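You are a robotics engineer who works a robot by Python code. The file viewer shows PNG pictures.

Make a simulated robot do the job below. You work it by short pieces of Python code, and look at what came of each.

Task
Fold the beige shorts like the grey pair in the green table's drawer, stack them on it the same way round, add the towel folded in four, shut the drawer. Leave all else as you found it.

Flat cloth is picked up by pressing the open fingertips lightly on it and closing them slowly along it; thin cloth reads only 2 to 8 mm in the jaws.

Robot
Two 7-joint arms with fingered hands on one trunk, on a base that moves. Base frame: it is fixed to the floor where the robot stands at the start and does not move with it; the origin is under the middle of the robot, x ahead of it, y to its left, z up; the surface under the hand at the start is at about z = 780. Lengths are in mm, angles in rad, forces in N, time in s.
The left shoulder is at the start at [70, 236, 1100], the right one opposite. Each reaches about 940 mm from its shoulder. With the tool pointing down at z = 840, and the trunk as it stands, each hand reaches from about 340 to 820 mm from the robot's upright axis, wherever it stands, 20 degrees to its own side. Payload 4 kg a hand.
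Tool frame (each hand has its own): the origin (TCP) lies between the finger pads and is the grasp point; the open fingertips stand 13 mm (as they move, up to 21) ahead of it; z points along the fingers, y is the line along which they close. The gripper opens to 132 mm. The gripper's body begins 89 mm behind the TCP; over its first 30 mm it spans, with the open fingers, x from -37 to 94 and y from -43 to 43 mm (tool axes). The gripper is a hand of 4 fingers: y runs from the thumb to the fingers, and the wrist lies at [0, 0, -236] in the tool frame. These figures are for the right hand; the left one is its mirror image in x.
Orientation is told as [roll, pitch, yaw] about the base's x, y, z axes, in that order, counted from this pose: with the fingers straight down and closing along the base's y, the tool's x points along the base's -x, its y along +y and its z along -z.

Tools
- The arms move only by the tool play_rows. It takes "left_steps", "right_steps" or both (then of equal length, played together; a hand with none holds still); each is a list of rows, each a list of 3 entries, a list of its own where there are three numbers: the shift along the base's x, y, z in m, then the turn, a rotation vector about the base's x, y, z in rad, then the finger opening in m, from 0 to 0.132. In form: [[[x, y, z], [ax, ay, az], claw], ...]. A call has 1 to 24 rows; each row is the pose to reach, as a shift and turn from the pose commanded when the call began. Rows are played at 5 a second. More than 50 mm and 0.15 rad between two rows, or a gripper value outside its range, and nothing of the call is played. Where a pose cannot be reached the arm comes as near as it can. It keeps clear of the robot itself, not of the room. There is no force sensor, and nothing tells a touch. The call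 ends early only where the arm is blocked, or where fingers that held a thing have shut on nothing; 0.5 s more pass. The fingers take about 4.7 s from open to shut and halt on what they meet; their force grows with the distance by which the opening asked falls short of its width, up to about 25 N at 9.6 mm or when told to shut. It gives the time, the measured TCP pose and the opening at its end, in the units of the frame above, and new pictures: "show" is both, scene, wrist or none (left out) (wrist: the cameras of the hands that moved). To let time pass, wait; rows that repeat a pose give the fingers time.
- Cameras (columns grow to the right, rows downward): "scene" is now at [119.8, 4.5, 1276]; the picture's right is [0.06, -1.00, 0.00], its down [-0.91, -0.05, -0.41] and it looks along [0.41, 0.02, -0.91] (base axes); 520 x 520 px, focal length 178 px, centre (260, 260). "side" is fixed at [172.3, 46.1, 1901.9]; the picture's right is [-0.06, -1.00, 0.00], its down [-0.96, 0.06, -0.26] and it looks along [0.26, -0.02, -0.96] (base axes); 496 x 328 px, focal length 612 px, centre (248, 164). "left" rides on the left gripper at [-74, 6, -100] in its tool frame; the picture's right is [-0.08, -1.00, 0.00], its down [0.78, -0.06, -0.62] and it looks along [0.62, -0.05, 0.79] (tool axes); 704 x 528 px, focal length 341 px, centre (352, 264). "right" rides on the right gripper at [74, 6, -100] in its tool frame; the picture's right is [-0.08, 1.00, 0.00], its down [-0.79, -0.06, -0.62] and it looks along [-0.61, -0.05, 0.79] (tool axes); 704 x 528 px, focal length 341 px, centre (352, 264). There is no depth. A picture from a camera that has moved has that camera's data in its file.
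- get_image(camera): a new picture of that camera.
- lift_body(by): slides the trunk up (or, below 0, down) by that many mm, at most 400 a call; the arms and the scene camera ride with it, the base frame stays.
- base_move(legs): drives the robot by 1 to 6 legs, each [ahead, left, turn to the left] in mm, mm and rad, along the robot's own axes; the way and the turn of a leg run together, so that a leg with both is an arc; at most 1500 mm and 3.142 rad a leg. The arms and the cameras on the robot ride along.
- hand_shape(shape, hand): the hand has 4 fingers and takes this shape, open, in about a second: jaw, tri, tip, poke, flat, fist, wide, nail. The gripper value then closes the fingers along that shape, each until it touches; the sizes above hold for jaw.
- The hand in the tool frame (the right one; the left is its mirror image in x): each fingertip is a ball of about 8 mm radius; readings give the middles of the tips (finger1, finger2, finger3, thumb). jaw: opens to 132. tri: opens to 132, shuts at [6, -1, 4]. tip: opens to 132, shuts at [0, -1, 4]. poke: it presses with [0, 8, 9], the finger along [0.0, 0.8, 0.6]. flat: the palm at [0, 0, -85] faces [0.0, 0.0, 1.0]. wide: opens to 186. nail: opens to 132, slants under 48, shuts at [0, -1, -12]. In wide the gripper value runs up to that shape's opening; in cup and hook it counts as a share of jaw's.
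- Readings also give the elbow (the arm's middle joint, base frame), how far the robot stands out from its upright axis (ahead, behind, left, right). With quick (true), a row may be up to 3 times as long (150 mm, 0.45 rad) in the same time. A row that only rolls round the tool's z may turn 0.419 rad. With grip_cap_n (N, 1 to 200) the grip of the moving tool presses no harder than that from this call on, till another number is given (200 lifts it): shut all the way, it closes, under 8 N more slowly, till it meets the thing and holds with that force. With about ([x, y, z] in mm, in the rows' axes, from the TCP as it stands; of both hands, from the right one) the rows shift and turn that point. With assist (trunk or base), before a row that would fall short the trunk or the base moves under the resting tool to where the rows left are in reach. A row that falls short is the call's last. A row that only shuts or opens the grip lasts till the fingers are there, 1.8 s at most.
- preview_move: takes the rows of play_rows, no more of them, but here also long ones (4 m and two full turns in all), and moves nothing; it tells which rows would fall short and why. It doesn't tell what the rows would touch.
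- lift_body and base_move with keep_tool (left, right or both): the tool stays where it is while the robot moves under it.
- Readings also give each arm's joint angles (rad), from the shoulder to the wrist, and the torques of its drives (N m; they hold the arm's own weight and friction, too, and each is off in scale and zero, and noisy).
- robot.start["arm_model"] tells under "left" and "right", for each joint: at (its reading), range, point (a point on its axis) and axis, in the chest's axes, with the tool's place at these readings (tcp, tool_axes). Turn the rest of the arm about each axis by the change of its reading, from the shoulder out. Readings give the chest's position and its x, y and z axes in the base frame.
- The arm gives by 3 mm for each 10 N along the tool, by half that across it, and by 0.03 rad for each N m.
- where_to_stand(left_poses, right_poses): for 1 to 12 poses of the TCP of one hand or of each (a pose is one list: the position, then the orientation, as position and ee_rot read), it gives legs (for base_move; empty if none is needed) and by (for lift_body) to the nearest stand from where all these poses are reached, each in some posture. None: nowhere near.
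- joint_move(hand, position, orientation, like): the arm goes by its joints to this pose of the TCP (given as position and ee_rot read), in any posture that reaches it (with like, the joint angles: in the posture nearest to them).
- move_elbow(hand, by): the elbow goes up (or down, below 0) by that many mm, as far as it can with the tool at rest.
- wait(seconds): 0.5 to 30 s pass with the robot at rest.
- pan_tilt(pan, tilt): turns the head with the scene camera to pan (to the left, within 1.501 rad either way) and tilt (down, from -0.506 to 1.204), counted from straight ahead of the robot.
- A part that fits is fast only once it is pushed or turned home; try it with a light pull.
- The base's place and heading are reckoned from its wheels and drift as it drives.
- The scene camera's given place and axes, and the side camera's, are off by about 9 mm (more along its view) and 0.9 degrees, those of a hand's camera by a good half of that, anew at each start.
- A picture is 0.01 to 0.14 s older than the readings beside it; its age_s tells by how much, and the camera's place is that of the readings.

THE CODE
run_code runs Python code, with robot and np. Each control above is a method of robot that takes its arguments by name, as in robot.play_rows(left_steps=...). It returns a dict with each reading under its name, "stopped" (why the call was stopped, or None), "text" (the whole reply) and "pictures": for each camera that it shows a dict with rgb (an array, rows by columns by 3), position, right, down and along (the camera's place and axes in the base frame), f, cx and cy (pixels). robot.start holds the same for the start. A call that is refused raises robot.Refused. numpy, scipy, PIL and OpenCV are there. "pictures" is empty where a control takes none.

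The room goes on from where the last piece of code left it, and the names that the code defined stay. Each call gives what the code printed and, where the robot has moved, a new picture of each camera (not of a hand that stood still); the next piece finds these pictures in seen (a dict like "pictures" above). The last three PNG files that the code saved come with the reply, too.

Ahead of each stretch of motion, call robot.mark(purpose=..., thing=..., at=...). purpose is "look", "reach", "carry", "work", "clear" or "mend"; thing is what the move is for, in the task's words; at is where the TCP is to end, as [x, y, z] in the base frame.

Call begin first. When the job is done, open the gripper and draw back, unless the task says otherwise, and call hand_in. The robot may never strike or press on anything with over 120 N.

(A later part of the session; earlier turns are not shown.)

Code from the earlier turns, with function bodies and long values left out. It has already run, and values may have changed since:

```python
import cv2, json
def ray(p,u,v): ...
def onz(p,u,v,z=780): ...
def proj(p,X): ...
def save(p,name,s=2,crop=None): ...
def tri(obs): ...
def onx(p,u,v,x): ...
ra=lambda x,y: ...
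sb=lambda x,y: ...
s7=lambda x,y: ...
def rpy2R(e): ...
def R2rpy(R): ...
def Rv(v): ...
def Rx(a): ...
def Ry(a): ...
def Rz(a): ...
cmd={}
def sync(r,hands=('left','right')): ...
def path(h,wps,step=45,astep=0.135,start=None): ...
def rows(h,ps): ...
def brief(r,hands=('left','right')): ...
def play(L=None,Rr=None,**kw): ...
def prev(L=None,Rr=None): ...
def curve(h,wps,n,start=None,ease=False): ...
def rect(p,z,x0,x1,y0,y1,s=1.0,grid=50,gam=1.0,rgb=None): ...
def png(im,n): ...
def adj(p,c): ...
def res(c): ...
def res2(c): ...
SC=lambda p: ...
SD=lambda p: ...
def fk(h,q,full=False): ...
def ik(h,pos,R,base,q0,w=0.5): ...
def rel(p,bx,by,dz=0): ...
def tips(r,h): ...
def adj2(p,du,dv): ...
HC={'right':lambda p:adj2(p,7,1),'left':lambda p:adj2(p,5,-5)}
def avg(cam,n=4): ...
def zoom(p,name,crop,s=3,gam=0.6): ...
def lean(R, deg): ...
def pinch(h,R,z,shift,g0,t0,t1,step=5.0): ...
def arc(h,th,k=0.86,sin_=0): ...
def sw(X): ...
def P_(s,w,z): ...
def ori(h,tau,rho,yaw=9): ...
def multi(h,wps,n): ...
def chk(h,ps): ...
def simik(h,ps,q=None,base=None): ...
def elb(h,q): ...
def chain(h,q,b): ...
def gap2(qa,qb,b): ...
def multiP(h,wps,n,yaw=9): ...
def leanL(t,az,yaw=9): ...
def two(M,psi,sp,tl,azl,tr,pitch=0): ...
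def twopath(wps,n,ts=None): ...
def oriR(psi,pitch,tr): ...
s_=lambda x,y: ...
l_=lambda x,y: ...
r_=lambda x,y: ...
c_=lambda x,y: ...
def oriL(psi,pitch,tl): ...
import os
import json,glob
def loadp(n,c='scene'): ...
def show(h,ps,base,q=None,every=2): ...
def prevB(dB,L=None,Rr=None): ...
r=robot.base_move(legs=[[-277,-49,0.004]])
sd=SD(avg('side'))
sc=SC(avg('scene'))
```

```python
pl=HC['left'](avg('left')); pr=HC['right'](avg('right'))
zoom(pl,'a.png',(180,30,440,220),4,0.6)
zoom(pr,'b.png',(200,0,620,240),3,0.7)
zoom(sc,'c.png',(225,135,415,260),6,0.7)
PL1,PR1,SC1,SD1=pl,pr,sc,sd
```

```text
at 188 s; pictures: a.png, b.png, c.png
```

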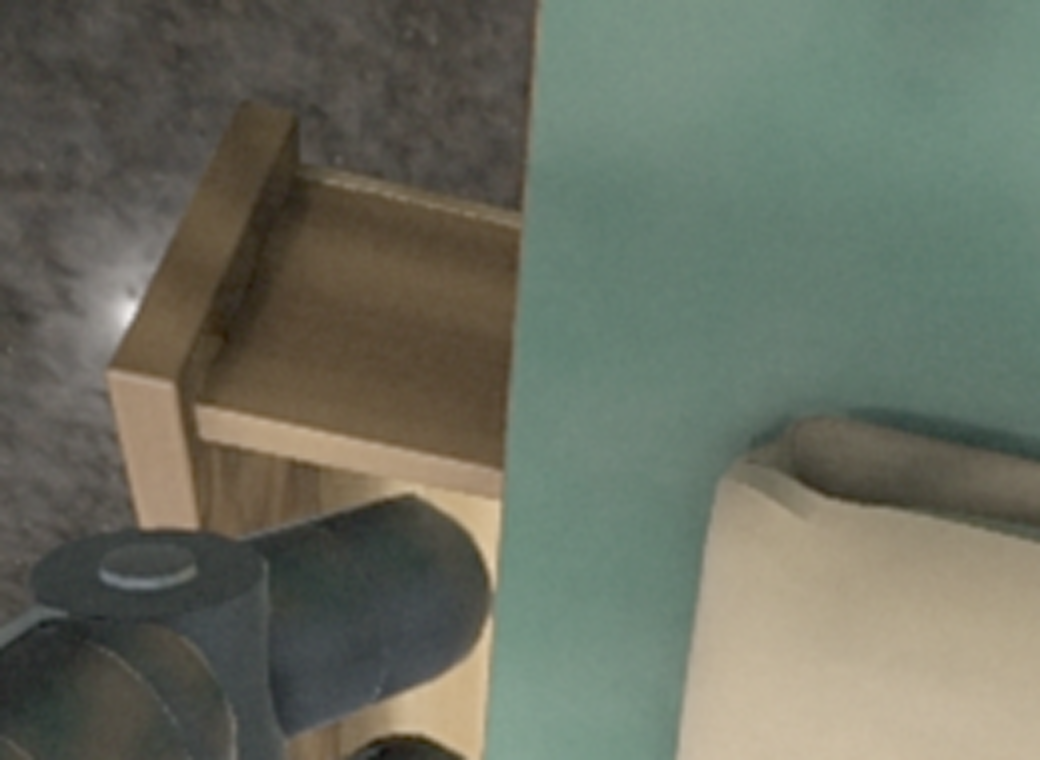

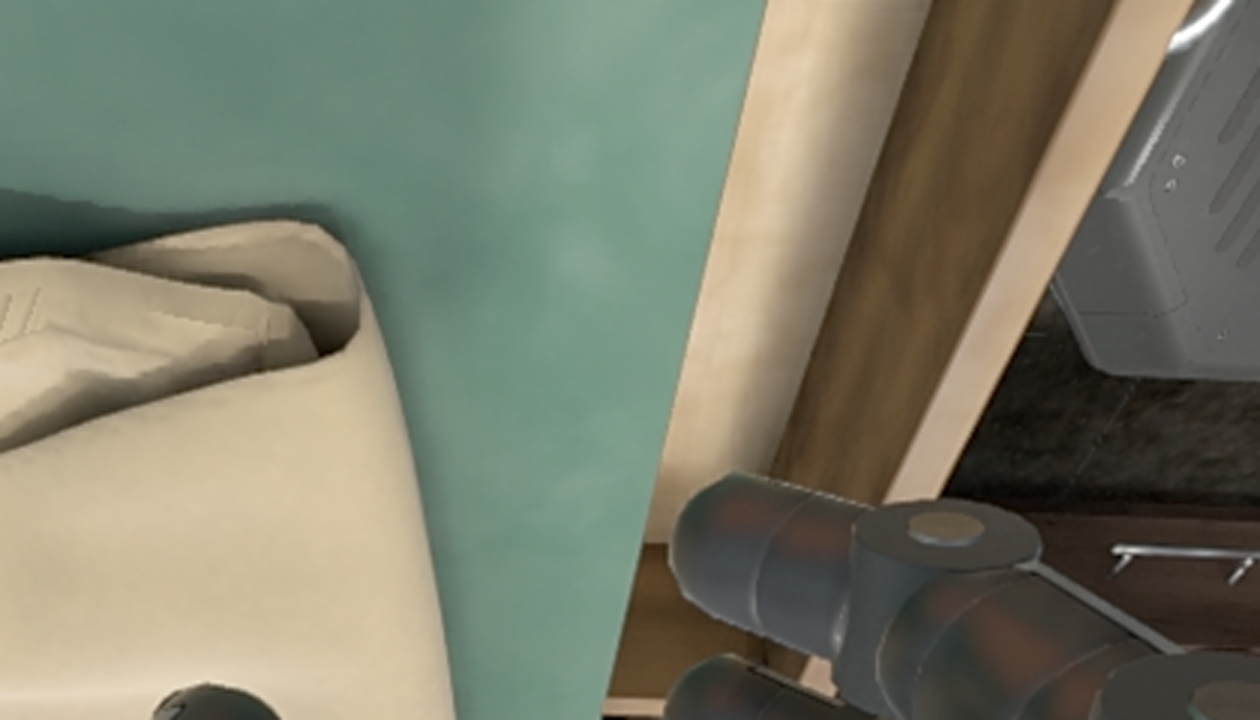

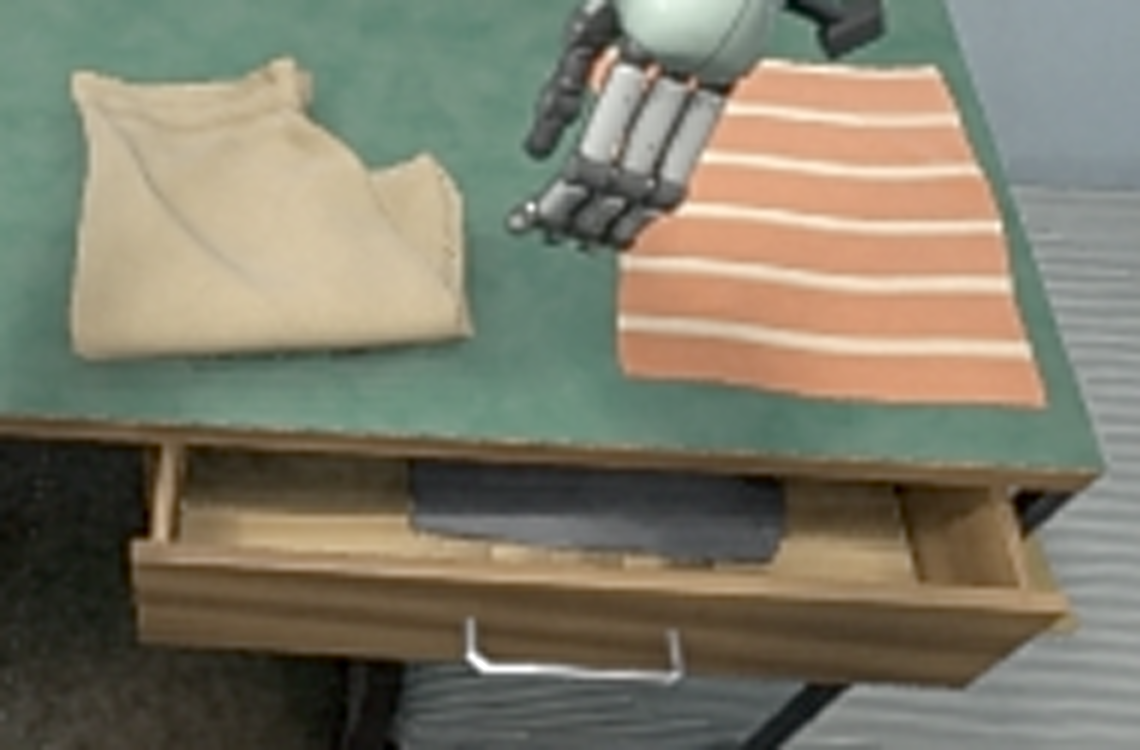

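```python
f=lambda u,v,o,s:(o[0]+(u+0.5)/s-0.5,o[1]+(v+0.5)/s-0.5)
oa,ob,oc=(180,30),(200,0),(225,135)
print('front top outer',tri([(pl,*f(108,370,oa,4)),(sc,*f(133,559,oc,6))]))
print('front top inner',tri([(pl,*f(175,378,oa,4)),(sc,*f(134,540,oc,6))]))
# bottom corner
print('front bottom outer',tri([(pl,*f(243,101,oa,4)),(sc,*f(138,640,oc,6))]))
print('side wall top', onz(pl,*f(198,405,oa,4),750),onz(pl,*f(198,405,oa,4),745))
for z in (750,755,760): print(z,onz(pr,*f(1113,0,ob,3),z),onz(pr,*f(1190,5,ob,3),z),onz(pr,*f(885,500,ob,3),z),onz(pr,*f(942,495,ob,3),z))
print('table edge',onz(pr,*f(768,0,ob,3),780),onz(pr,*f(605,700,ob,3),780),onz(pl,*f(538,0,oa,4),783),onz(pl,*f(483,750,oa,4),783))
def ony(p,u,v,y):
    o,d=ray(p,u,v); return o+d*(y-o[1])/d[1]
for nm,(u,v),y in [('roll bottom',(310,223),-236),('roll out',(358,285),-230),('roll top',(335,355),-224),('top 40',(200,385),-212),('inner',(290,310),-222)]:
    print(nm,ony(pr,*f(u,v,ob,3),y).round(1))
for nm,(u,v),y in [('bottom',(830,415),38),('top',(830,495),36),('roll',(722,478),28)]:
    print(nm,ony(pl,*f(u,v,oa,4),y).round(1))
png(np.hstack([rect(pr,800,190,420,-280,-60,3,25,0.8),rect(pl,800,190,420,-130,90,3,25,0.8)]),'a.png')
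```

```text
front top outer (array([106.4, -17.1, 751.2]), [array([-2.8, -3.9]), array([ 0.7, -0.6])])
front top inner (array([121.4, -15.8, 751. ]), [array([-2.4, -3.5]), array([ 0.6, -0.6])])
front bottom outer (array([107.6, -15.1, 646.8]), [array([-2.8, -4.6]), array([ 0.8, -0.6])])
side wall top [126.6 -26.6 750. ] [124.5 -31.3 745. ]
750 [ 121.1 -268.7  750. ] [ 105.  -268.4  750. ] [ 120.9 -140.   750. ] [ 104.3 -142.7  750. ]
755 [ 123.6 -270.3  755. ] [ 107.8 -270.   755. ] [ 123.5 -144.1  755. ] [ 107.2 -146.7  755. ]
760 [ 126.2 -271.9  760. ] [ 110.7 -271.6  760. ] [ 126.1 -148.3  760. ] [ 110.  -150.8  760. ]
table edge [ 198.2 -276.   780. ] [200.6 -75.5 780. ] [201.7  95.  783. ] [200.4 -92.4 783. ]
roll bottom [ 284.3 -236.   785.6]
roll out [ 273.8 -230.   797.6]
roll top [ 277.7 -224.   813. ]
top 40 [ 308.3 -212.   807.4]
inner [ 289.2 -222.   794.4]
bottom [260.6  38.  786.5]
top [262.2  36.  804.8]
roll [243.2  28.  797.6]
at 188 s; pictures: a.png
```

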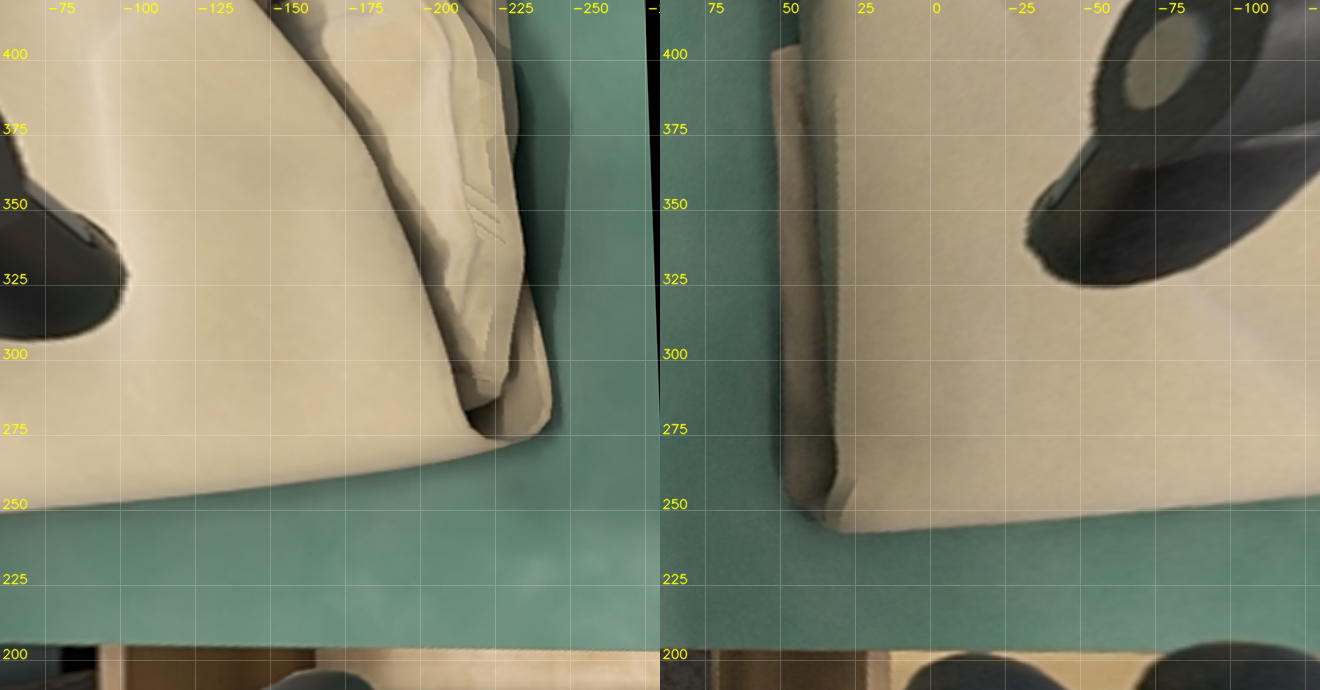

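```python
robot.mark(purpose='reach',thing='drawer',at=[114,-315,738])
Rr=curve('right',[((160,-295,870),oriR(-88,0,6),50),((118,-313,800),oriR(-90,0,0),52),((114,-315,738),oriR(-90,0,0),50)],9,ease=True)
Rr+=path('right',[((114,-315,738),None,8,1)],start=Rr[-1])
r=prev(None,Rr)
if 'every row' in r['text']:
    r=play(None,Rr,grip_cap_n=12)
```

```text
every row is in reach
right fingertips at the last pose, as now bent (base frame): [[83.0, -338.0, 733.0], [83.0, -315.0, 732.0], [83.0, -292.0, 732.0], [147.0, -315.0, 734.0]]
t 191.8 stopped None base [-415.3, -101.2, 0.0] chest z 1149.4
  right [111.8, -315.3, 737.7] [0.0, 0.002, 1.569] gap 16.5 q [1.765, 0.588, -2.18, 1.724, -1.051, 0.082, -0.459] elbow [-45.0, -510.8, 1190.2] tq [22.8, -1.11, 7.42, -1.08, 0.23, -0.67, -0.07]
at 192 s; pictures: scene, right, side
```

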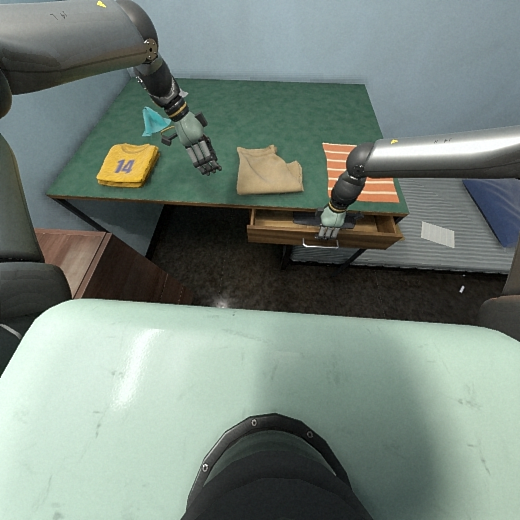

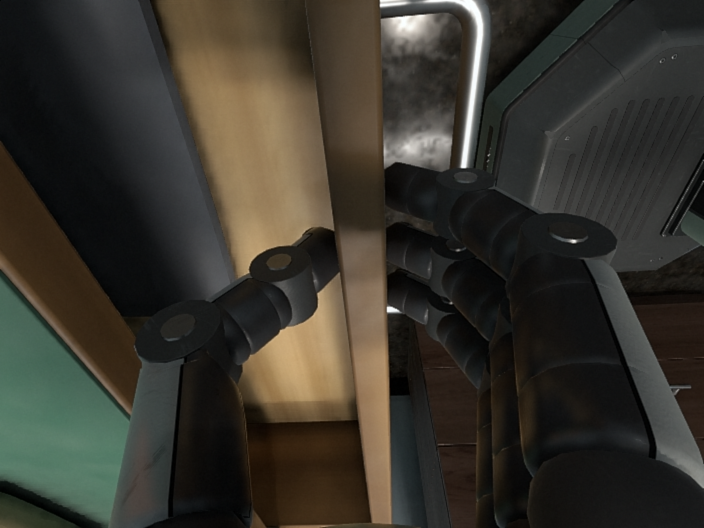

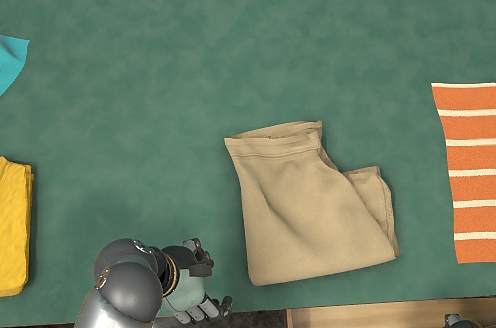

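```python
robot.mark(purpose='work',thing='drawer',at=[-158,-315,738])
Rr=curve('right',[((20,-315,738),oriR(-90,0,0),8),((-70,-315,738),oriR(-90,-8,0),8),((-158,-315,738),oriR(-90,-18,0),8)],12,ease=True)
chk('right',Rr)
r=prev(None,Rr)
if 'every row' in r['text']:
    r=play(None,Rr)
sc=SC(avg('scene'))
png(rect(sc,675,-200,260,-620,-100,1.8,50,0.6),'a.png')
```

```text
right 12 max step 28.9 0.05
every row is in reach
right fingertips at the last pose, as now bent (base frame): [[-174.0, -338.0, 738.0], [-174.0, -315.0, 738.0], [-174.0, -292.0, 738.0], [-145.0, -315.0, 732.0]]
t 194.7 stopped None base [-415.3, -101.2, 0.0] chest z 1149.7
  right [-158.9, -316.1, 739.4] [0.309, 0.004, 1.571] gap 14.4 q [1.679, 0.796, -2.159, 2.372, -1.175, 0.0, -0.077] elbow [-84.1, -570.0, 1161.1] tq [13.67, -0.59, 4.5, 3.44, 0.49, 0.73, -0.09]
at 195 s; pictures: scene, right, side, a.png
```

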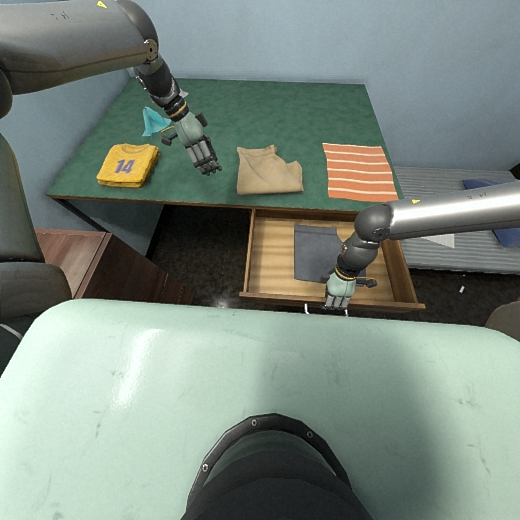

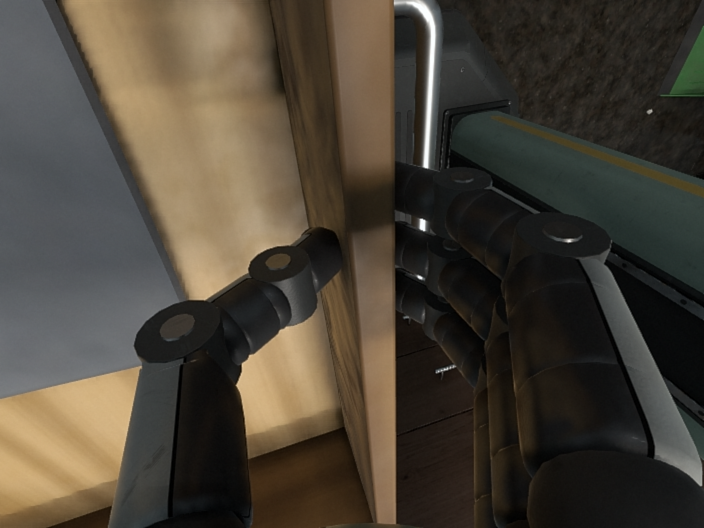

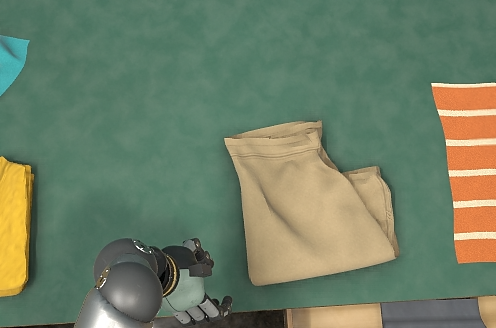

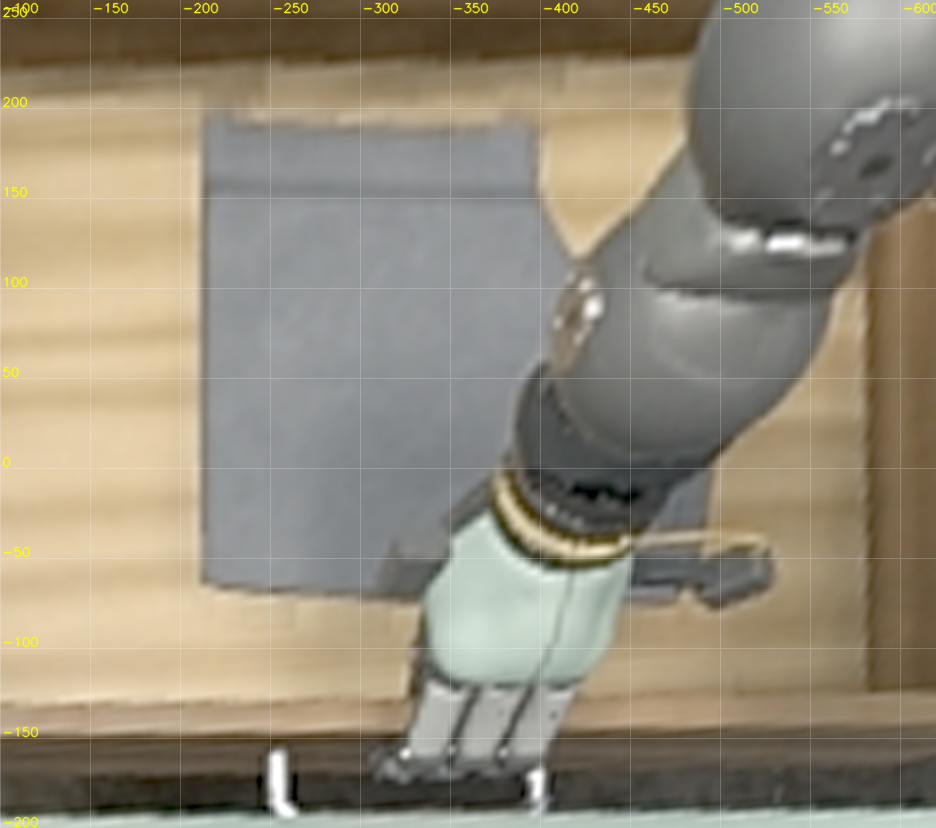

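```python
robot.mark(purpose='clear',thing='drawer',at=[-140,-313,790])
Rr=path('right',[((-158,-315,738),None,40,1)])
Rr+=path('right',[((-146,-314,778),oriR(-90,-18,0),46,2)],start=Rr[-1])
r=play(None,Rr,grip_cap_n=200)
def tipPose(h,F,psi,pitch,g,tilt=0):
    R=(oriL if h=='left' else oriR)(psi,pitch,tilt)
    return (np.array(F,float)-R@[0,g/2+8,5],R,g)
ZT={'left':783.,'right':779.5}
gL=tipPose('left',(225,-11,ZT['left']+8+42),-84.5,10,58); gR=tipPose('right',(242,-179,ZT['right']+8+42),-84.5,10,58)
print(gL[0],gR[0])
robot.mark(purpose='reach',thing='beige shorts',at=[279,-176,797])
Rr=curve('right',[((-60,-295,840),oriR(-89,-10,0),50),((150,-220,875),oriR(-86,5,0),56),(gR[0]+[-20,-4,16],gR[1],58),gR],14,ease=True)
L=curve('left',[(gL[0]+[-4,22,30],oriL(-84.5,8,5),56),gL],len(Rr),ease=True)
chk('left',L);chk('right',Rr)
r=prev(L,Rr)
if 'every row' in r['text']:
    r=play(L,Rr)
pl=HC['left'](avg('left')); pr=HC['right'](avg('right'))
png(np.hstack([rect(pl,797,190,420,-130,90,3,25,0.8),rect(pr,797,190,420,-280,-60,3,25,0.8)]),'a.png')
```

```text
t 197.4 stopped None base [-415.3, -101.2, 0.0] chest z 1149.6
  right [-145.8, -314.0, 777.6] [0.311, 0.003, 1.57] gap 45.6 q [1.768, 0.813, -2.098, 2.4, -1.227, 0.126, -0.051] elbow [-90.0, -573.2, 1184.9] tq [14.62, -1.57, 5.29, 2.14, -0.08, 0.28, -0.04]
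[260.4  -7.6 844.3] [ 277.4 -175.6  840.8]
left 14 max step 12.9 0.044
right 14 max step 44.8 0.051
every row is in reach
left fingertips at the last pose, as now bent (base frame): [[229.0, 13.0, 834.0], [231.0, -10.0, 834.0], [232.0, -33.0, 834.0], [292.0, -4.0, 847.0]]
right fingertips at the last pose, as now bent (base frame): [[250.0, -201.0, 829.0], [248.0, -178.0, 830.0], [246.0, -156.0, 830.0], [310.0, -173.0, 842.0]]
t 201.3 stopped None base [-415.3, -101.2, 0.0] chest z 1150.0
  left [260.3, -6.3, 844.5] [-0.172, 0.0, 1.662] gap 56.7 q [1.866, 0.178, -2.138, 1.225, -1.101, 0.281, -0.4] elbow [-10.2, 165.9, 1235.0] tq [24.51, -0.09, 6.14, -2.84, 0.26, -0.26, -0.22]
  right [277.8, -174.6, 840.4] [-0.174, 0.002, 1.669] gap 57.3 q [1.824, 0.101, -2.128, 1.087, -1.091, 0.319, -0.623] elbow [-5.0, -348.9, 1221.1] tq [25.92, 1.39, 5.46, -2.29, 0.12, -0.27, -0.04]
at 201 s; pictures: scene, right, left, side, a.png
```

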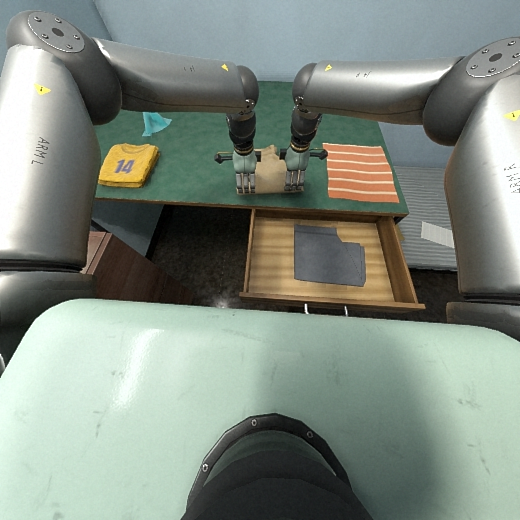

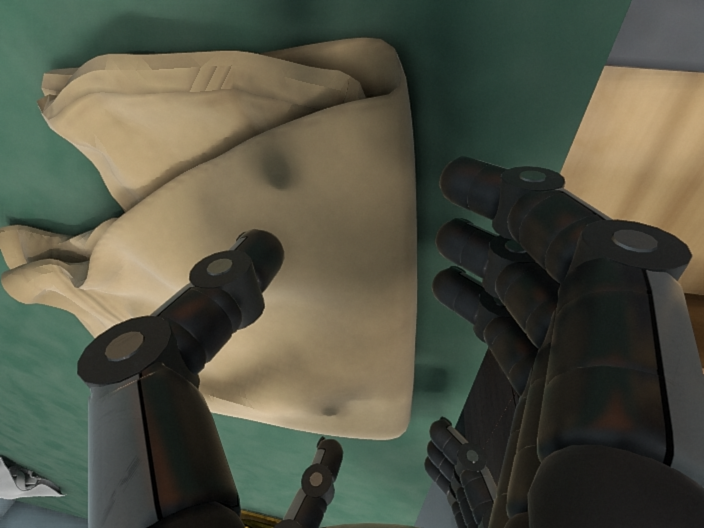

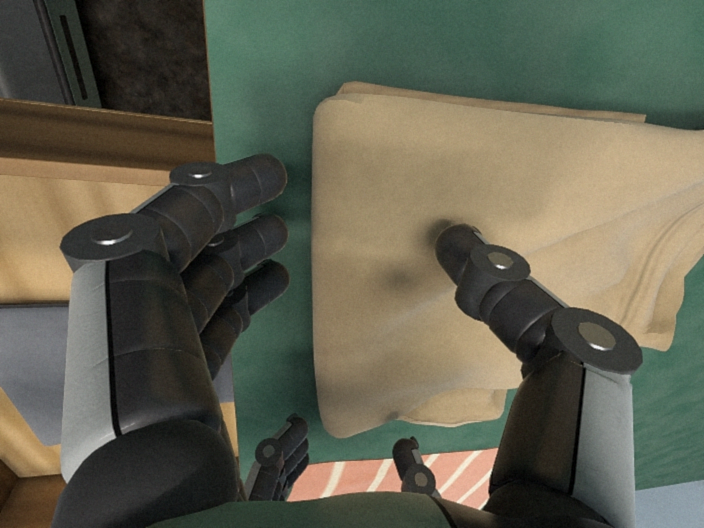

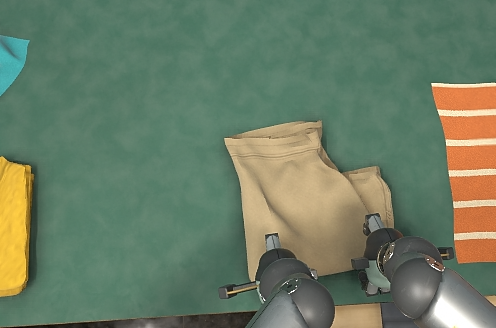

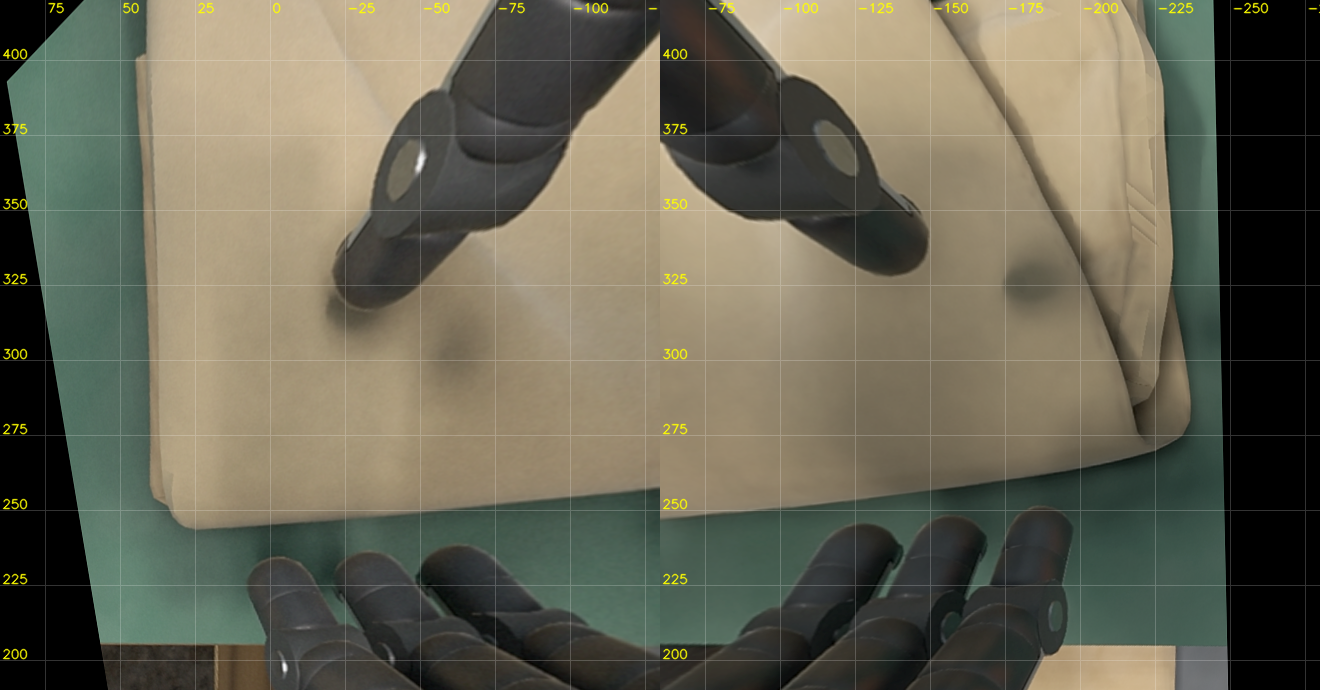

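```python
robot.mark(purpose='reach',thing='beige shorts',at=[278,-176,797])
dL=tipPose('left',(226,-11,ZT['left']+8-1.5),-84.5,10,58); dR=tipPose('right',(242,-178,ZT['right']+8-1.5),-84.5,10,58)
L=curve('left',[dL],5,ease=True); Rr=curve('right',[dR],5,ease=True)
r=play(L,Rr)
for h in ('left','right'):
    R=rpy2R(r[h+'_ee_rot']); print(h,np.round(np.array(r[h+'_position'])+np.array(r[h+'_fingertips'])@R.T,1).tolist(),r[h+'_fingertips'])
```

```text
t 202.8 stopped None base [-415.3, -101.2, 0.0] chest z 1150.0
  left [261.3, -6.4, 804.1] [-0.172, 0.001, 1.662] gap 57.9 q [1.791, 0.166, -2.155, 1.19, -1.054, 0.239, -0.407] elbow [-3.9, 163.0, 1209.0] tq [20.77, -1.47, 4.66, -2.28, 0.21, -0.08, -0.2]
  right [277.1, -174.4, 797.3] [-0.176, 0.002, 1.669] gap 57.3 q [1.747, 0.089, -2.147, 1.056, -1.042, 0.276, -0.625] elbow [-0.1, -344.9, 1193.9] tq [24.46, 0.24, 4.75, -2.2, 0.27, -0.24, -0.1]
left [[224.7, 13.0, 792.5], [227.1, -9.9, 792.8], [228.7, -31.7, 792.5], [300.4, -2.7, 807.0]] [[-22.7, 36.2, 5.5], [0.4, 35.8, 5.3], [22.2, 36.2, 5.5], [-0.1, -39.2, 3.9]]
right [[244.4, -200.5, 785.9], [242.7, -178.1, 786.4], [240.3, -154.2, 785.9], [314.8, -170.3, 801.1]] [[22.7, 36.6, 5.1], [0.3, 36.0, 4.7], [-23.7, 36.1, 5.1], [-0.4, -38.0, 2.9]]
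at 203 s; pictures: scene, right, left, side
```

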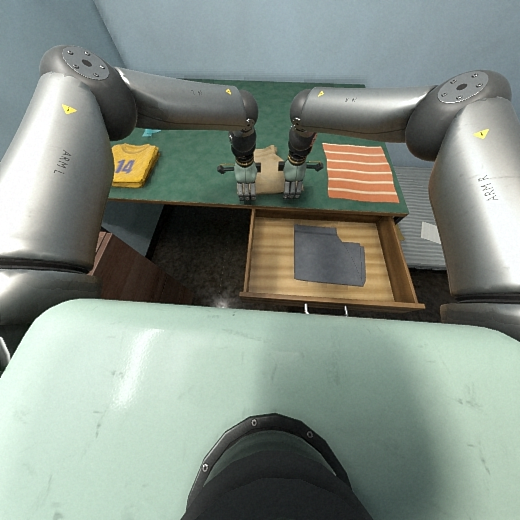

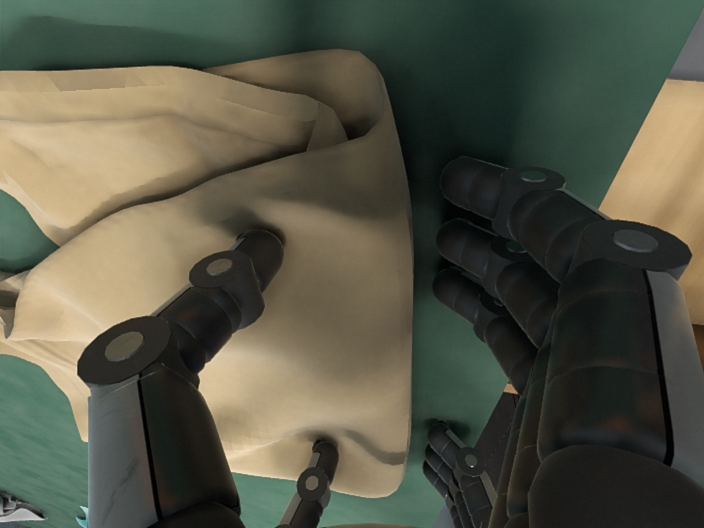

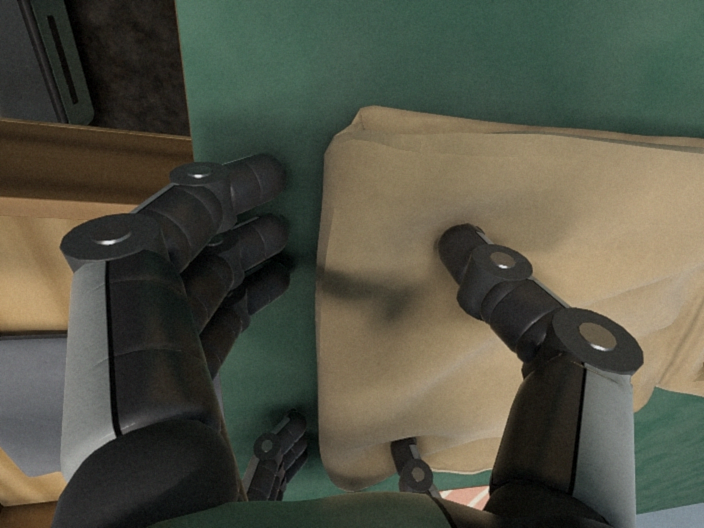

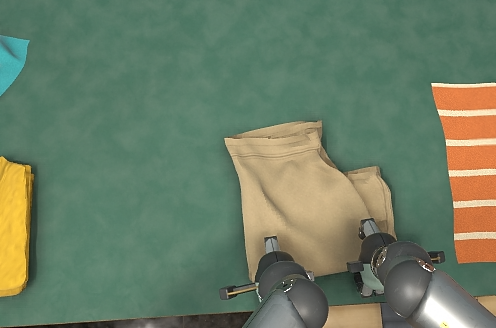

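```python
def scoop(h,T,psi,g0,dz,pmax=22,step=5,p0=0):
    """thumb centre stays at T; fingers dz lower"""
    out=[]; gs=list(np.arange(g0-step,11.9,-step))
    for g,f in [(g,g) for g in gs]+[(0,8),(0,6),(0,6),(0,6)]:
        pit=min(pmax,max(p0,np.degrees(np.arcsin(min(1,(dz-1)/(f+18))))))
        R=(oriL if h=='left' else oriR)(psi,pit,0)
        out.append((np.array(T,float)-R@[0,-(f/2+10),4],R,g))
    return out
robot.mark(purpose='reach',thing='beige shorts',at=[297,-172,799])
L=scoop('left',(300,-3,804.5),-84.5,58,15.5); Rr=scoop('right',(315,-171,799.5),-84.5,58,15)
print([ (np.round(p,1).tolist(),g) for p,R,g in Rr])
chk('left',L);chk('right',Rr)
r=prev(L,Rr)
if 'every row' in r['text']:
    r=play(L,Rr)
for h in ('left','right'):
    R=rpy2R(r[h+'_ee_rot']); print(h,np.round(np.array(r[h+'_position'])+np.array(r[h+'_fingertips'])@R.T,1).tolist(),r[h+'_fingertips'])
```

```text
[([278.6, -174.5, 796.2], np.float64(53.0)), ([281.1, -174.3, 796.2], np.float64(48.0)), ([283.6, -174.0, 796.2], np.float64(43.0)), ([286.1, -173.8, 796.1], np.float64(38.0)), ([288.5, -173.5, 796.1], np.float64(33.0)), ([291.0, -173.3, 796.0], np.float64(28.0)), ([293.5, -173.1, 795.9], np.float64(23.0)), ([296.0, -172.8, 796.1], np.float64(18.0)), ([298.3, -172.6, 797.0], np.float64(13.0)), ([300.6, -172.4, 798.0], 0), ([301.5, -172.3, 798.3], 0), ([301.5, -172.3, 798.3], 0), ([301.5, -172.3, 798.3], 0)]
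left 13 max step 2.5 0.041
right 13 max step 2.5 0.039
every row is in reach
left fingertips at the last pose, as now bent (base frame): [[252.0, 16.0, 785.0], [255.0, -7.0, 785.0], [257.0, -29.0, 785.0], [323.0, 0.0, 814.0]]
right fingertips at the last pose, as now bent (base frame): [[272.0, -198.0, 779.0], [270.0, -175.0, 780.0], [267.0, -153.0, 779.0], [338.0, -169.0, 810.0]]
t 205.7 stopped None base [-415.3, -101.2, 0.0] chest z 1150.2
  left [285.7, -4.1, 803.7] [-0.386, -0.003, 1.667] gap 13.8 q [1.792, 0.213, -2.154, 1.325, -0.97, -0.033, -0.328] elbow [-5.9, 178.9, 1209.0] tq [23.34, -0.19, 5.43, -3.59, -0.02, -0.73, -0.2]
  right [300.9, -171.4, 798.0] [-0.38, -0.002, 1.67] gap 13.8 q [1.749, 0.171, -2.129, 1.222, -0.915, 0.016, -0.553] elbow [-2.0, -372.8, 1196.1] tq [25.57, 0.84, 5.56, -2.71, 0.35, -0.8, -0.07]
left [[275.0, 17.8, 795.2], [273.7, -5.6, 793.3], [279.2, -26.9, 795.8], [294.7, -3.2, 807.4]] [[-22.8, 11.1, 4.7], [0.4, 15.1, 5.1], [22.1, 11.0, 4.0], [0.0, -9.8, 0.0]]
right [[294.6, -195.5, 791.0], [289.1, -172.5, 787.1], [288.0, -148.5, 789.4], [307.4, -171.3, 801.1]] [[23.4, 10.6, 3.2], [0.0, 15.0, 5.7], [-24.0, 13.0, 4.1], [0.5, -7.2, -0.5]]
at 206 s; pictures: scene, right, left, side
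```

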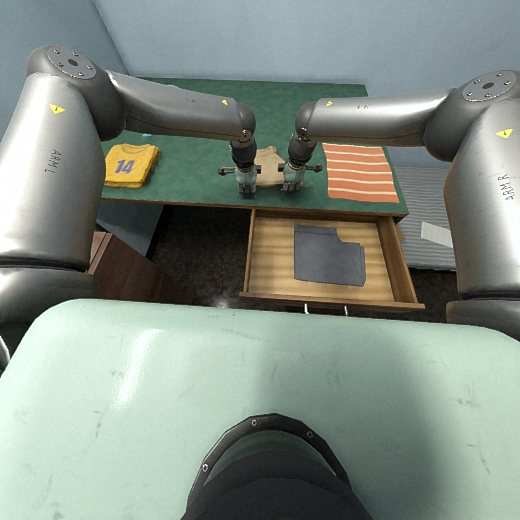

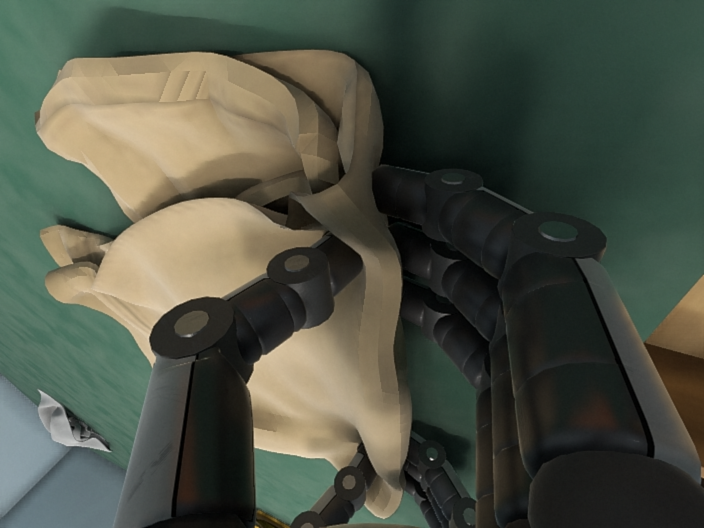

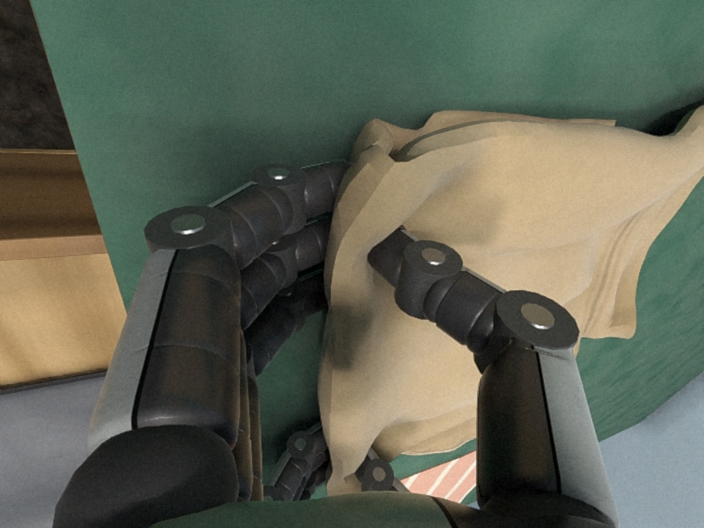

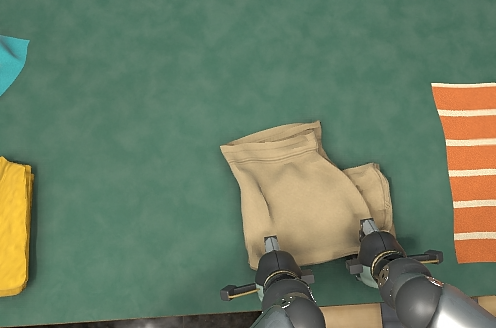

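```python
robot.mark(purpose='carry',thing='beige shorts',at=[297,-172,925])
L=curve('left',[((290,-3,860),oriL(-84.5,21,0),0),((288,-2,927),oriL(-84.5,20,0),0)],7,ease=True)
Rr=curve('right',[((305,-172,856),oriR(-84.5,21,0),0),((301,-172,924),oriR(-84.5,20,0),0)],7,ease=True)
r=prev(L,Rr)
if 'every row' in r['text']:
    r=play(L,Rr)
sc=SC(avg('scene')); zoom(sc,'a.png',(190,90,360,240),5,0.8)
```

```text
every row is in reach
left fingertips at the last pose, as now bent (base frame): [[276.0, 21.0, 920.0], [275.0, -2.0, 917.0], [281.0, -25.0, 919.0], [297.0, 0.0, 931.0]]
right fingertips at the last pose, as now bent (base frame): [[294.0, -196.0, 917.0], [289.0, -173.0, 914.0], [288.0, -150.0, 915.0], [307.0, -171.0, 927.0]]
t 207.5 stopped None base [-415.3, -101.2, 0.0] chest z 1150.4
  left [288.1, -1.0, 926.6] [-0.349, -0.002, 1.663] gap 11.4 q [1.979, 0.232, -2.063, 1.312, -1.148, 0.155, -0.384] elbow [-25.0, 185.0, 1274.0] tq [24.35, 0.04, 6.27, -4.06, -0.15, -0.56, -0.12]
  right [301.7, -170.9, 923.0] [-0.349, -0.003, 1.667] gap 9.9 q [1.957, 0.173, -2.07, 1.223, -1.08, 0.211, -0.565] elbow [-19.0, -372.0, 1266.8] tq [25.52, 1.61, 5.53, -3.28, -0.09, -0.52, -0.06]
at 208 s; pictures: scene, right, left, side, a.png
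```

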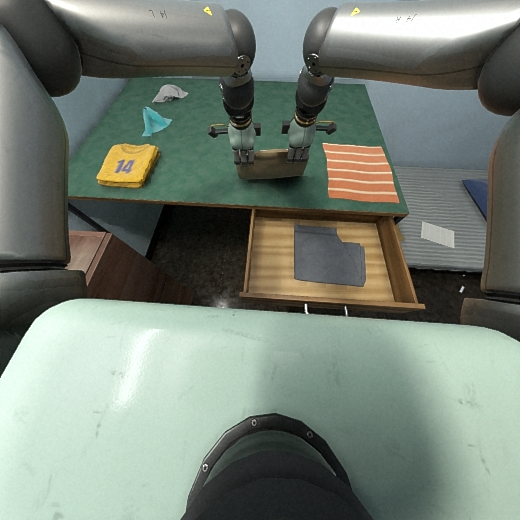

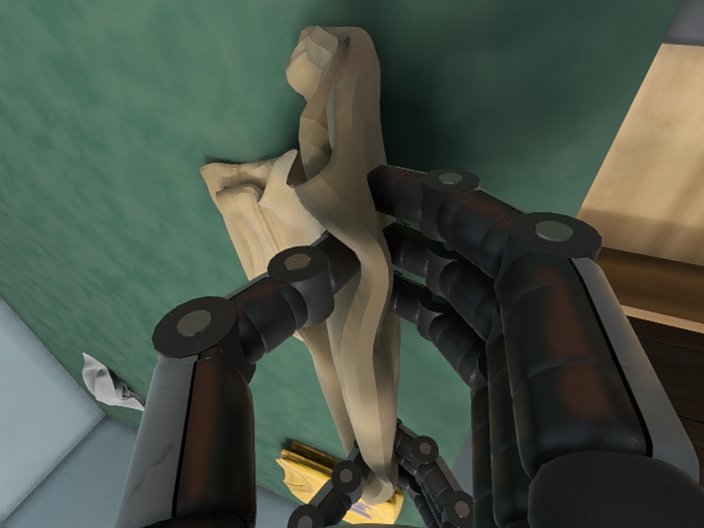

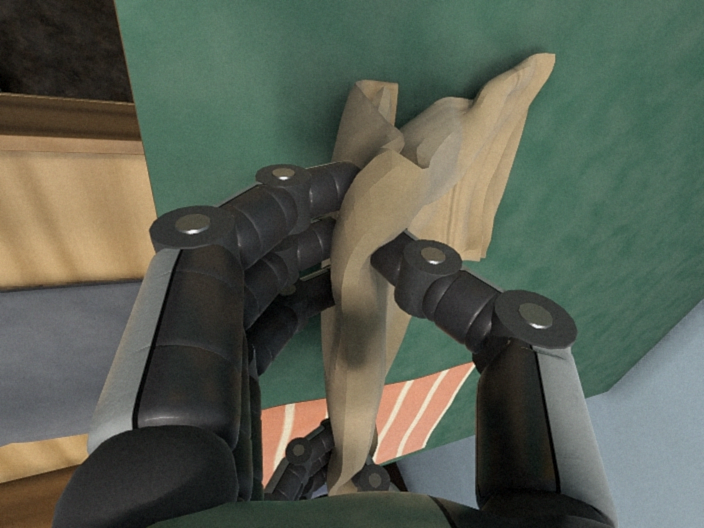

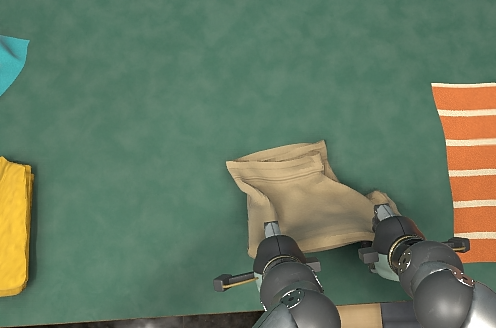

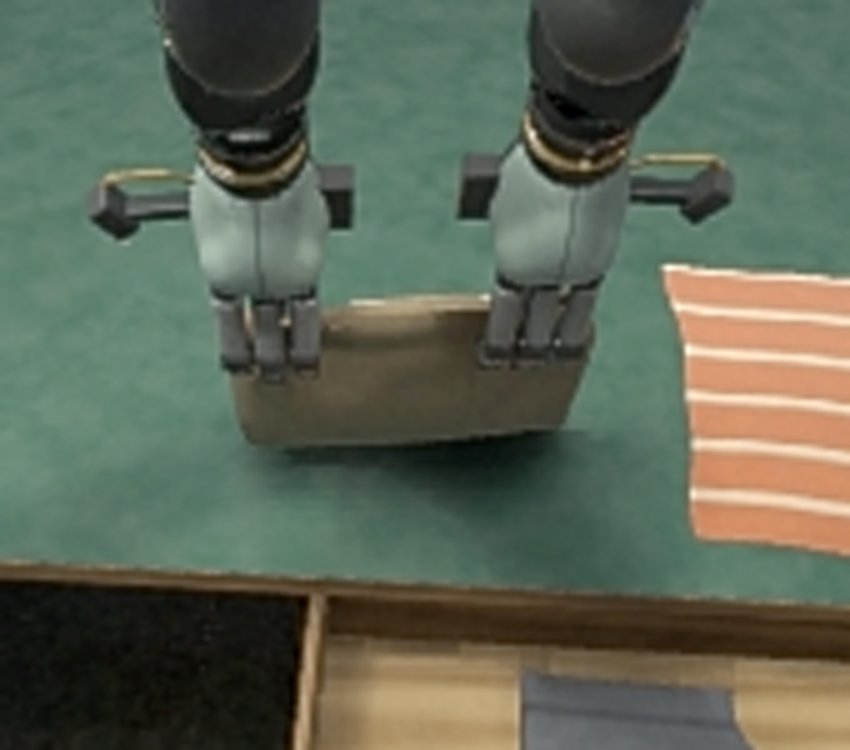

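```python
SC2=sc
def pair(x,ym,z,pit,sp=171,psi=-90,g=0,tilt=0,dzl=3):
    d=np.array([np.cos(np.radians(psi)),np.sin(np.radians(psi)),0]); M=np.array([x,ym,z],float)
    return (M-d*sp/2+[0,0,dzl],oriL(psi,pit,tilt),g),(M+d*sp/2,oriR(psi,pit,tilt),g)
def pairpath(wps,n,ease=True,startL=None,startR=None):
    P_=[pair(*w) if not isinstance(w,dict) else pair(**w) for w in wps]
    L=curve('left',[p[0] for p in P_],n,start=startL,ease=ease); Rr=curve('right',[p[1] for p in P_],n,start=startR,ease=ease)
    return L,Rr
L0,R0_=pairpath([(285,-86,990,21),(255,-88,1045,22)],8)
r=prev(L0,R0_)
for bx in (-490,-520,-550):
    dB=np.array([bx+415.3,-250,0])
    sL=(L0[-1][0]+dB,L0[-1][1],0); sR=(R0_[-1][0]+dB,R0_[-1][1],0)
    L,Rr=pairpath([(178,-338,935,20),(80,-338,830,26),(-42,-338,705,36),(-70,-338,750,36)],16,startL=sL,startR=sR)
    print(bx); r=prevB(dB,L0[::2]+L if False else L,Rr) if False else prev(L0[1::2]+[(p-dB,R,g) for p,R,g in L],R0_[1::2]+[(p-dB,R,g) for p,R,g in Rr])
```

```text
every row is in reach
left fingertips at the last pose, as now bent (base frame): [[247.0, 21.0, 1042.0], [243.0, -2.0, 1038.0], [247.0, -25.0, 1041.0], [264.0, -2.0, 1051.0]]
right fingertips at the last pose, as now bent (base frame): [[247.0, -197.0, 1037.0], [244.0, -174.0, 1035.0], [246.0, -151.0, 1036.0], [262.0, -174.0, 1046.0]]
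-490
left hand would fall short: row 19, 20 (row 19: the arm would meet the other arm; short by 17.0 mm and 0.0 rad; another posture of the arm reaches the last pose; with assist the robot looks for a place from which the rows are in reach)
left fingertips at the last pose, as now bent (base frame): [[-1.0, 21.0, 745.0], [-4.0, -2.0, 741.0], [-2.0, -25.0, 744.0], [13.0, -2.0, 758.0]]
right fingertips at the last pose, as now bent (base frame): [[-1.0, -197.0, 741.0], [-4.0, -174.0, 737.0], [-2.0, -151.0, 739.0], [11.0, -174.0, 753.0]]
-520
every row is in reach
left fingertips at the last pose, as now bent (base frame): [[29.0, 21.0, 745.0], [26.0, -2.0, 741.0], [28.0, -25.0, 744.0], [43.0, -2.0, 758.0]]
right fingertips at the last pose, as now bent (base frame): [[29.0, -197.0, 741.0], [26.0, -174.0, 737.0], [28.0, -151.0, 739.0], [41.0, -174.0, 753.0]]
-550
every row is in reach
left fingertips at the last pose, as now bent (base frame): [[59.0, 21.0, 745.0], [56.0, -2.0, 741.0], [58.0, -25.0, 744.0], [73.0, -2.0, 758.0]]
right fingertips at the last pose, as now bent (base frame): [[59.0, -197.0, 741.0], [56.0, -174.0, 737.0], [58.0, -151.0, 739.0], [71.0, -174.0, 753.0]]
at 208 s; pictures: scene, side
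```

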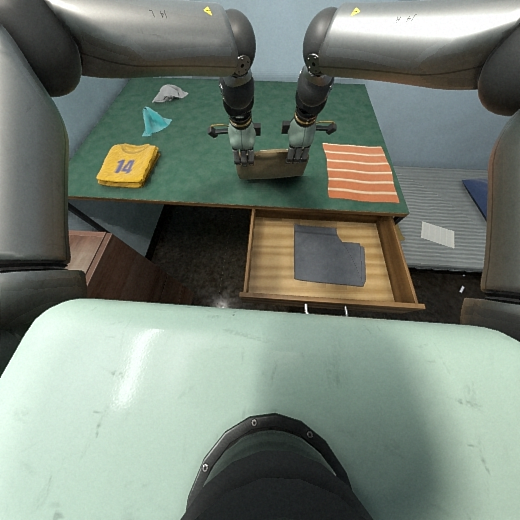

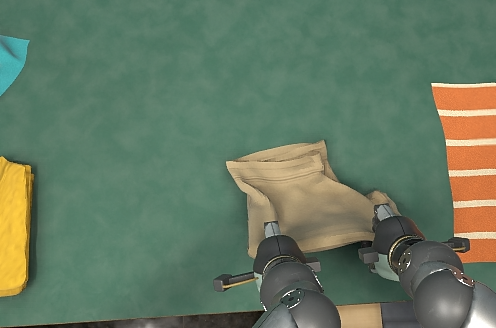

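```python
fs=sorted(glob.glob('pics/*_right.png'))
info=[]
for f_ in fs:
    j=json.load(open(f_.replace('.png','.json'))); info.append((int(os.path.basename(f_)[:3]),np.round(j['position']).tolist(),np.round(j['along'],2).tolist()))
seenp=None; sel=[]
for n,p,a in info:
    if p!=seenp and p[0]<120: sel.append((n,p,a))
    seenp=p
for s in sel: print(s)
fs=sorted(glob.glob('pics/*_left.png')); seenp=None
for f_ in fs:
    j=json.load(open(f_.replace('.png','.json'))); p=np.round(j['position']).tolist()
    if p!=seenp and (p[0]<120 or int(os.path.basename(f_)[:3])>560): print('L',os.path.basename(f_)[:3],p,np.round(j['along'],2))
    seenp=p
fs=sorted(glob.glob('pics/*_scene.png')); seenp=None
for f_ in fs:
    j=json.load(open(f_.replace('.png','.json'))); p=np.round(j['along'],1).tolist()+np.round(np.array(j['position'])/30).tolist()
    if p!=seenp: print('S',os.path.basename(f_)[:3],np.round(j['position']),np.round(j['along'],2))
    seenp=p
```

```text
(3, [22.0, -224.0, 1085.0], [0.61, -0.04, -0.79])
(11, [7.0, -239.0, 787.0], [0.69, -0.61, -0.38])
(12, [79.0, -240.0, 750.0], [0.69, -0.61, -0.37])
(15, [-191.0, -240.0, 751.0], [0.69, -0.62, -0.37])
(24, [-291.0, -240.0, 751.0], [0.69, -0.62, -0.37])
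(37, [-12.0, -239.0, 746.0], [0.7, -0.62, -0.37])
(40, [-93.0, -259.0, 812.0], [0.8, -0.45, -0.39])
(43, [28.0, -310.0, 960.0], [0.61, 0.12, -0.79])
(512, [107.0, -389.0, 839.0], [0.05, 0.61, -0.79])
(519, [-133.0, -389.0, 838.0], [-0.19, 0.61, -0.77])
L 003 [68.0, 137.0, 1040.0] [-0.6 -0.1 -0.8]
L 011 [69.0, 137.0, 1040.0] [-0.6 -0.1 -0.8]
L 013 [69.0, 136.0, 1040.0] [-0.6 -0.1 -0.8]
L 024 [69.0, 137.0, 1040.0] [-0.6 -0.1 -0.8]
L 037 [69.0, 136.0, 1040.0] [-0.6 -0.1 -0.8]
L 040 [68.0, 136.0, 1040.0] [-0.6 -0.1 -0.8]
L 043 [69.0, 137.0, 1040.0] [-0.6 -0.1 -0.8]
S 000 [ 120.    4. 1276.] [ 0.4  0.  -0.9]
S 002 [-324.  -76. 1276.] [ 0.4  0.  -0.9]
S 045 [  25.   -3. 1376.] [ 0.4  0.  -0.9]
S 086 [ 194.   22. 1376.] [ 0.4  0.  -0.9]
S 117 [ 195.   22. 1378.] [ 0.4  0.  -0.9]
S 132 [ 193.   22. 1379.] [ 0.4  0.  -0.9]
S 156 [ 196.   22. 1375.] [ 0.4  0.  -0.9]
S 164 [ 195.   22. 1375.] [ 0.4  0.  -0.9]
S 197 [ 188.    7. 1376.] [ 0.4 -0.  -0.9]
S 204 [ 186.    8. 1327.] [ 0.4 -0.  -0.9]
S 253 [ -11.  -68. 1326.] [ 0.4  0.  -0.9]
S 278 [-114.  -67. 1326.] [ 0.4  0.  -0.9]
S 323 [ -18.  -52. 1327.] [ 0.4  0.  -0.9]
S 492 [-295. -100. 1326.] [ 0.4  0.  -0.9]
at 208 s; pictures: none, as the robot has not moved
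```

```python
ims=[]
for n,c in [(3,'right'),(519,'right'),(3,'left')]:
    p=loadp(n,c); im=rect(p,0,-1100,400,-1100,300,0.37,200,0.45)
    for (bx,by,col) in [(-530,-350,(255,0,0)),(-130,-510,(0,255,0))]:
        cv2.circle(im,(int((300-by)*0.37),int((400-bx)*0.37)),int(310*0.37),col,1)
    ims.append(im)
png(np.hstack(ims),'a.png')
zoom(loadp(3,'right'),'b.png',(0,0,704,528),1.3,0.5)
zoom(loadp(3,'left'),'c.png',(0,0,704,528),1.3,0.5)
```

```text
at 208 s; pictures: a.png, b.png, c.png
```

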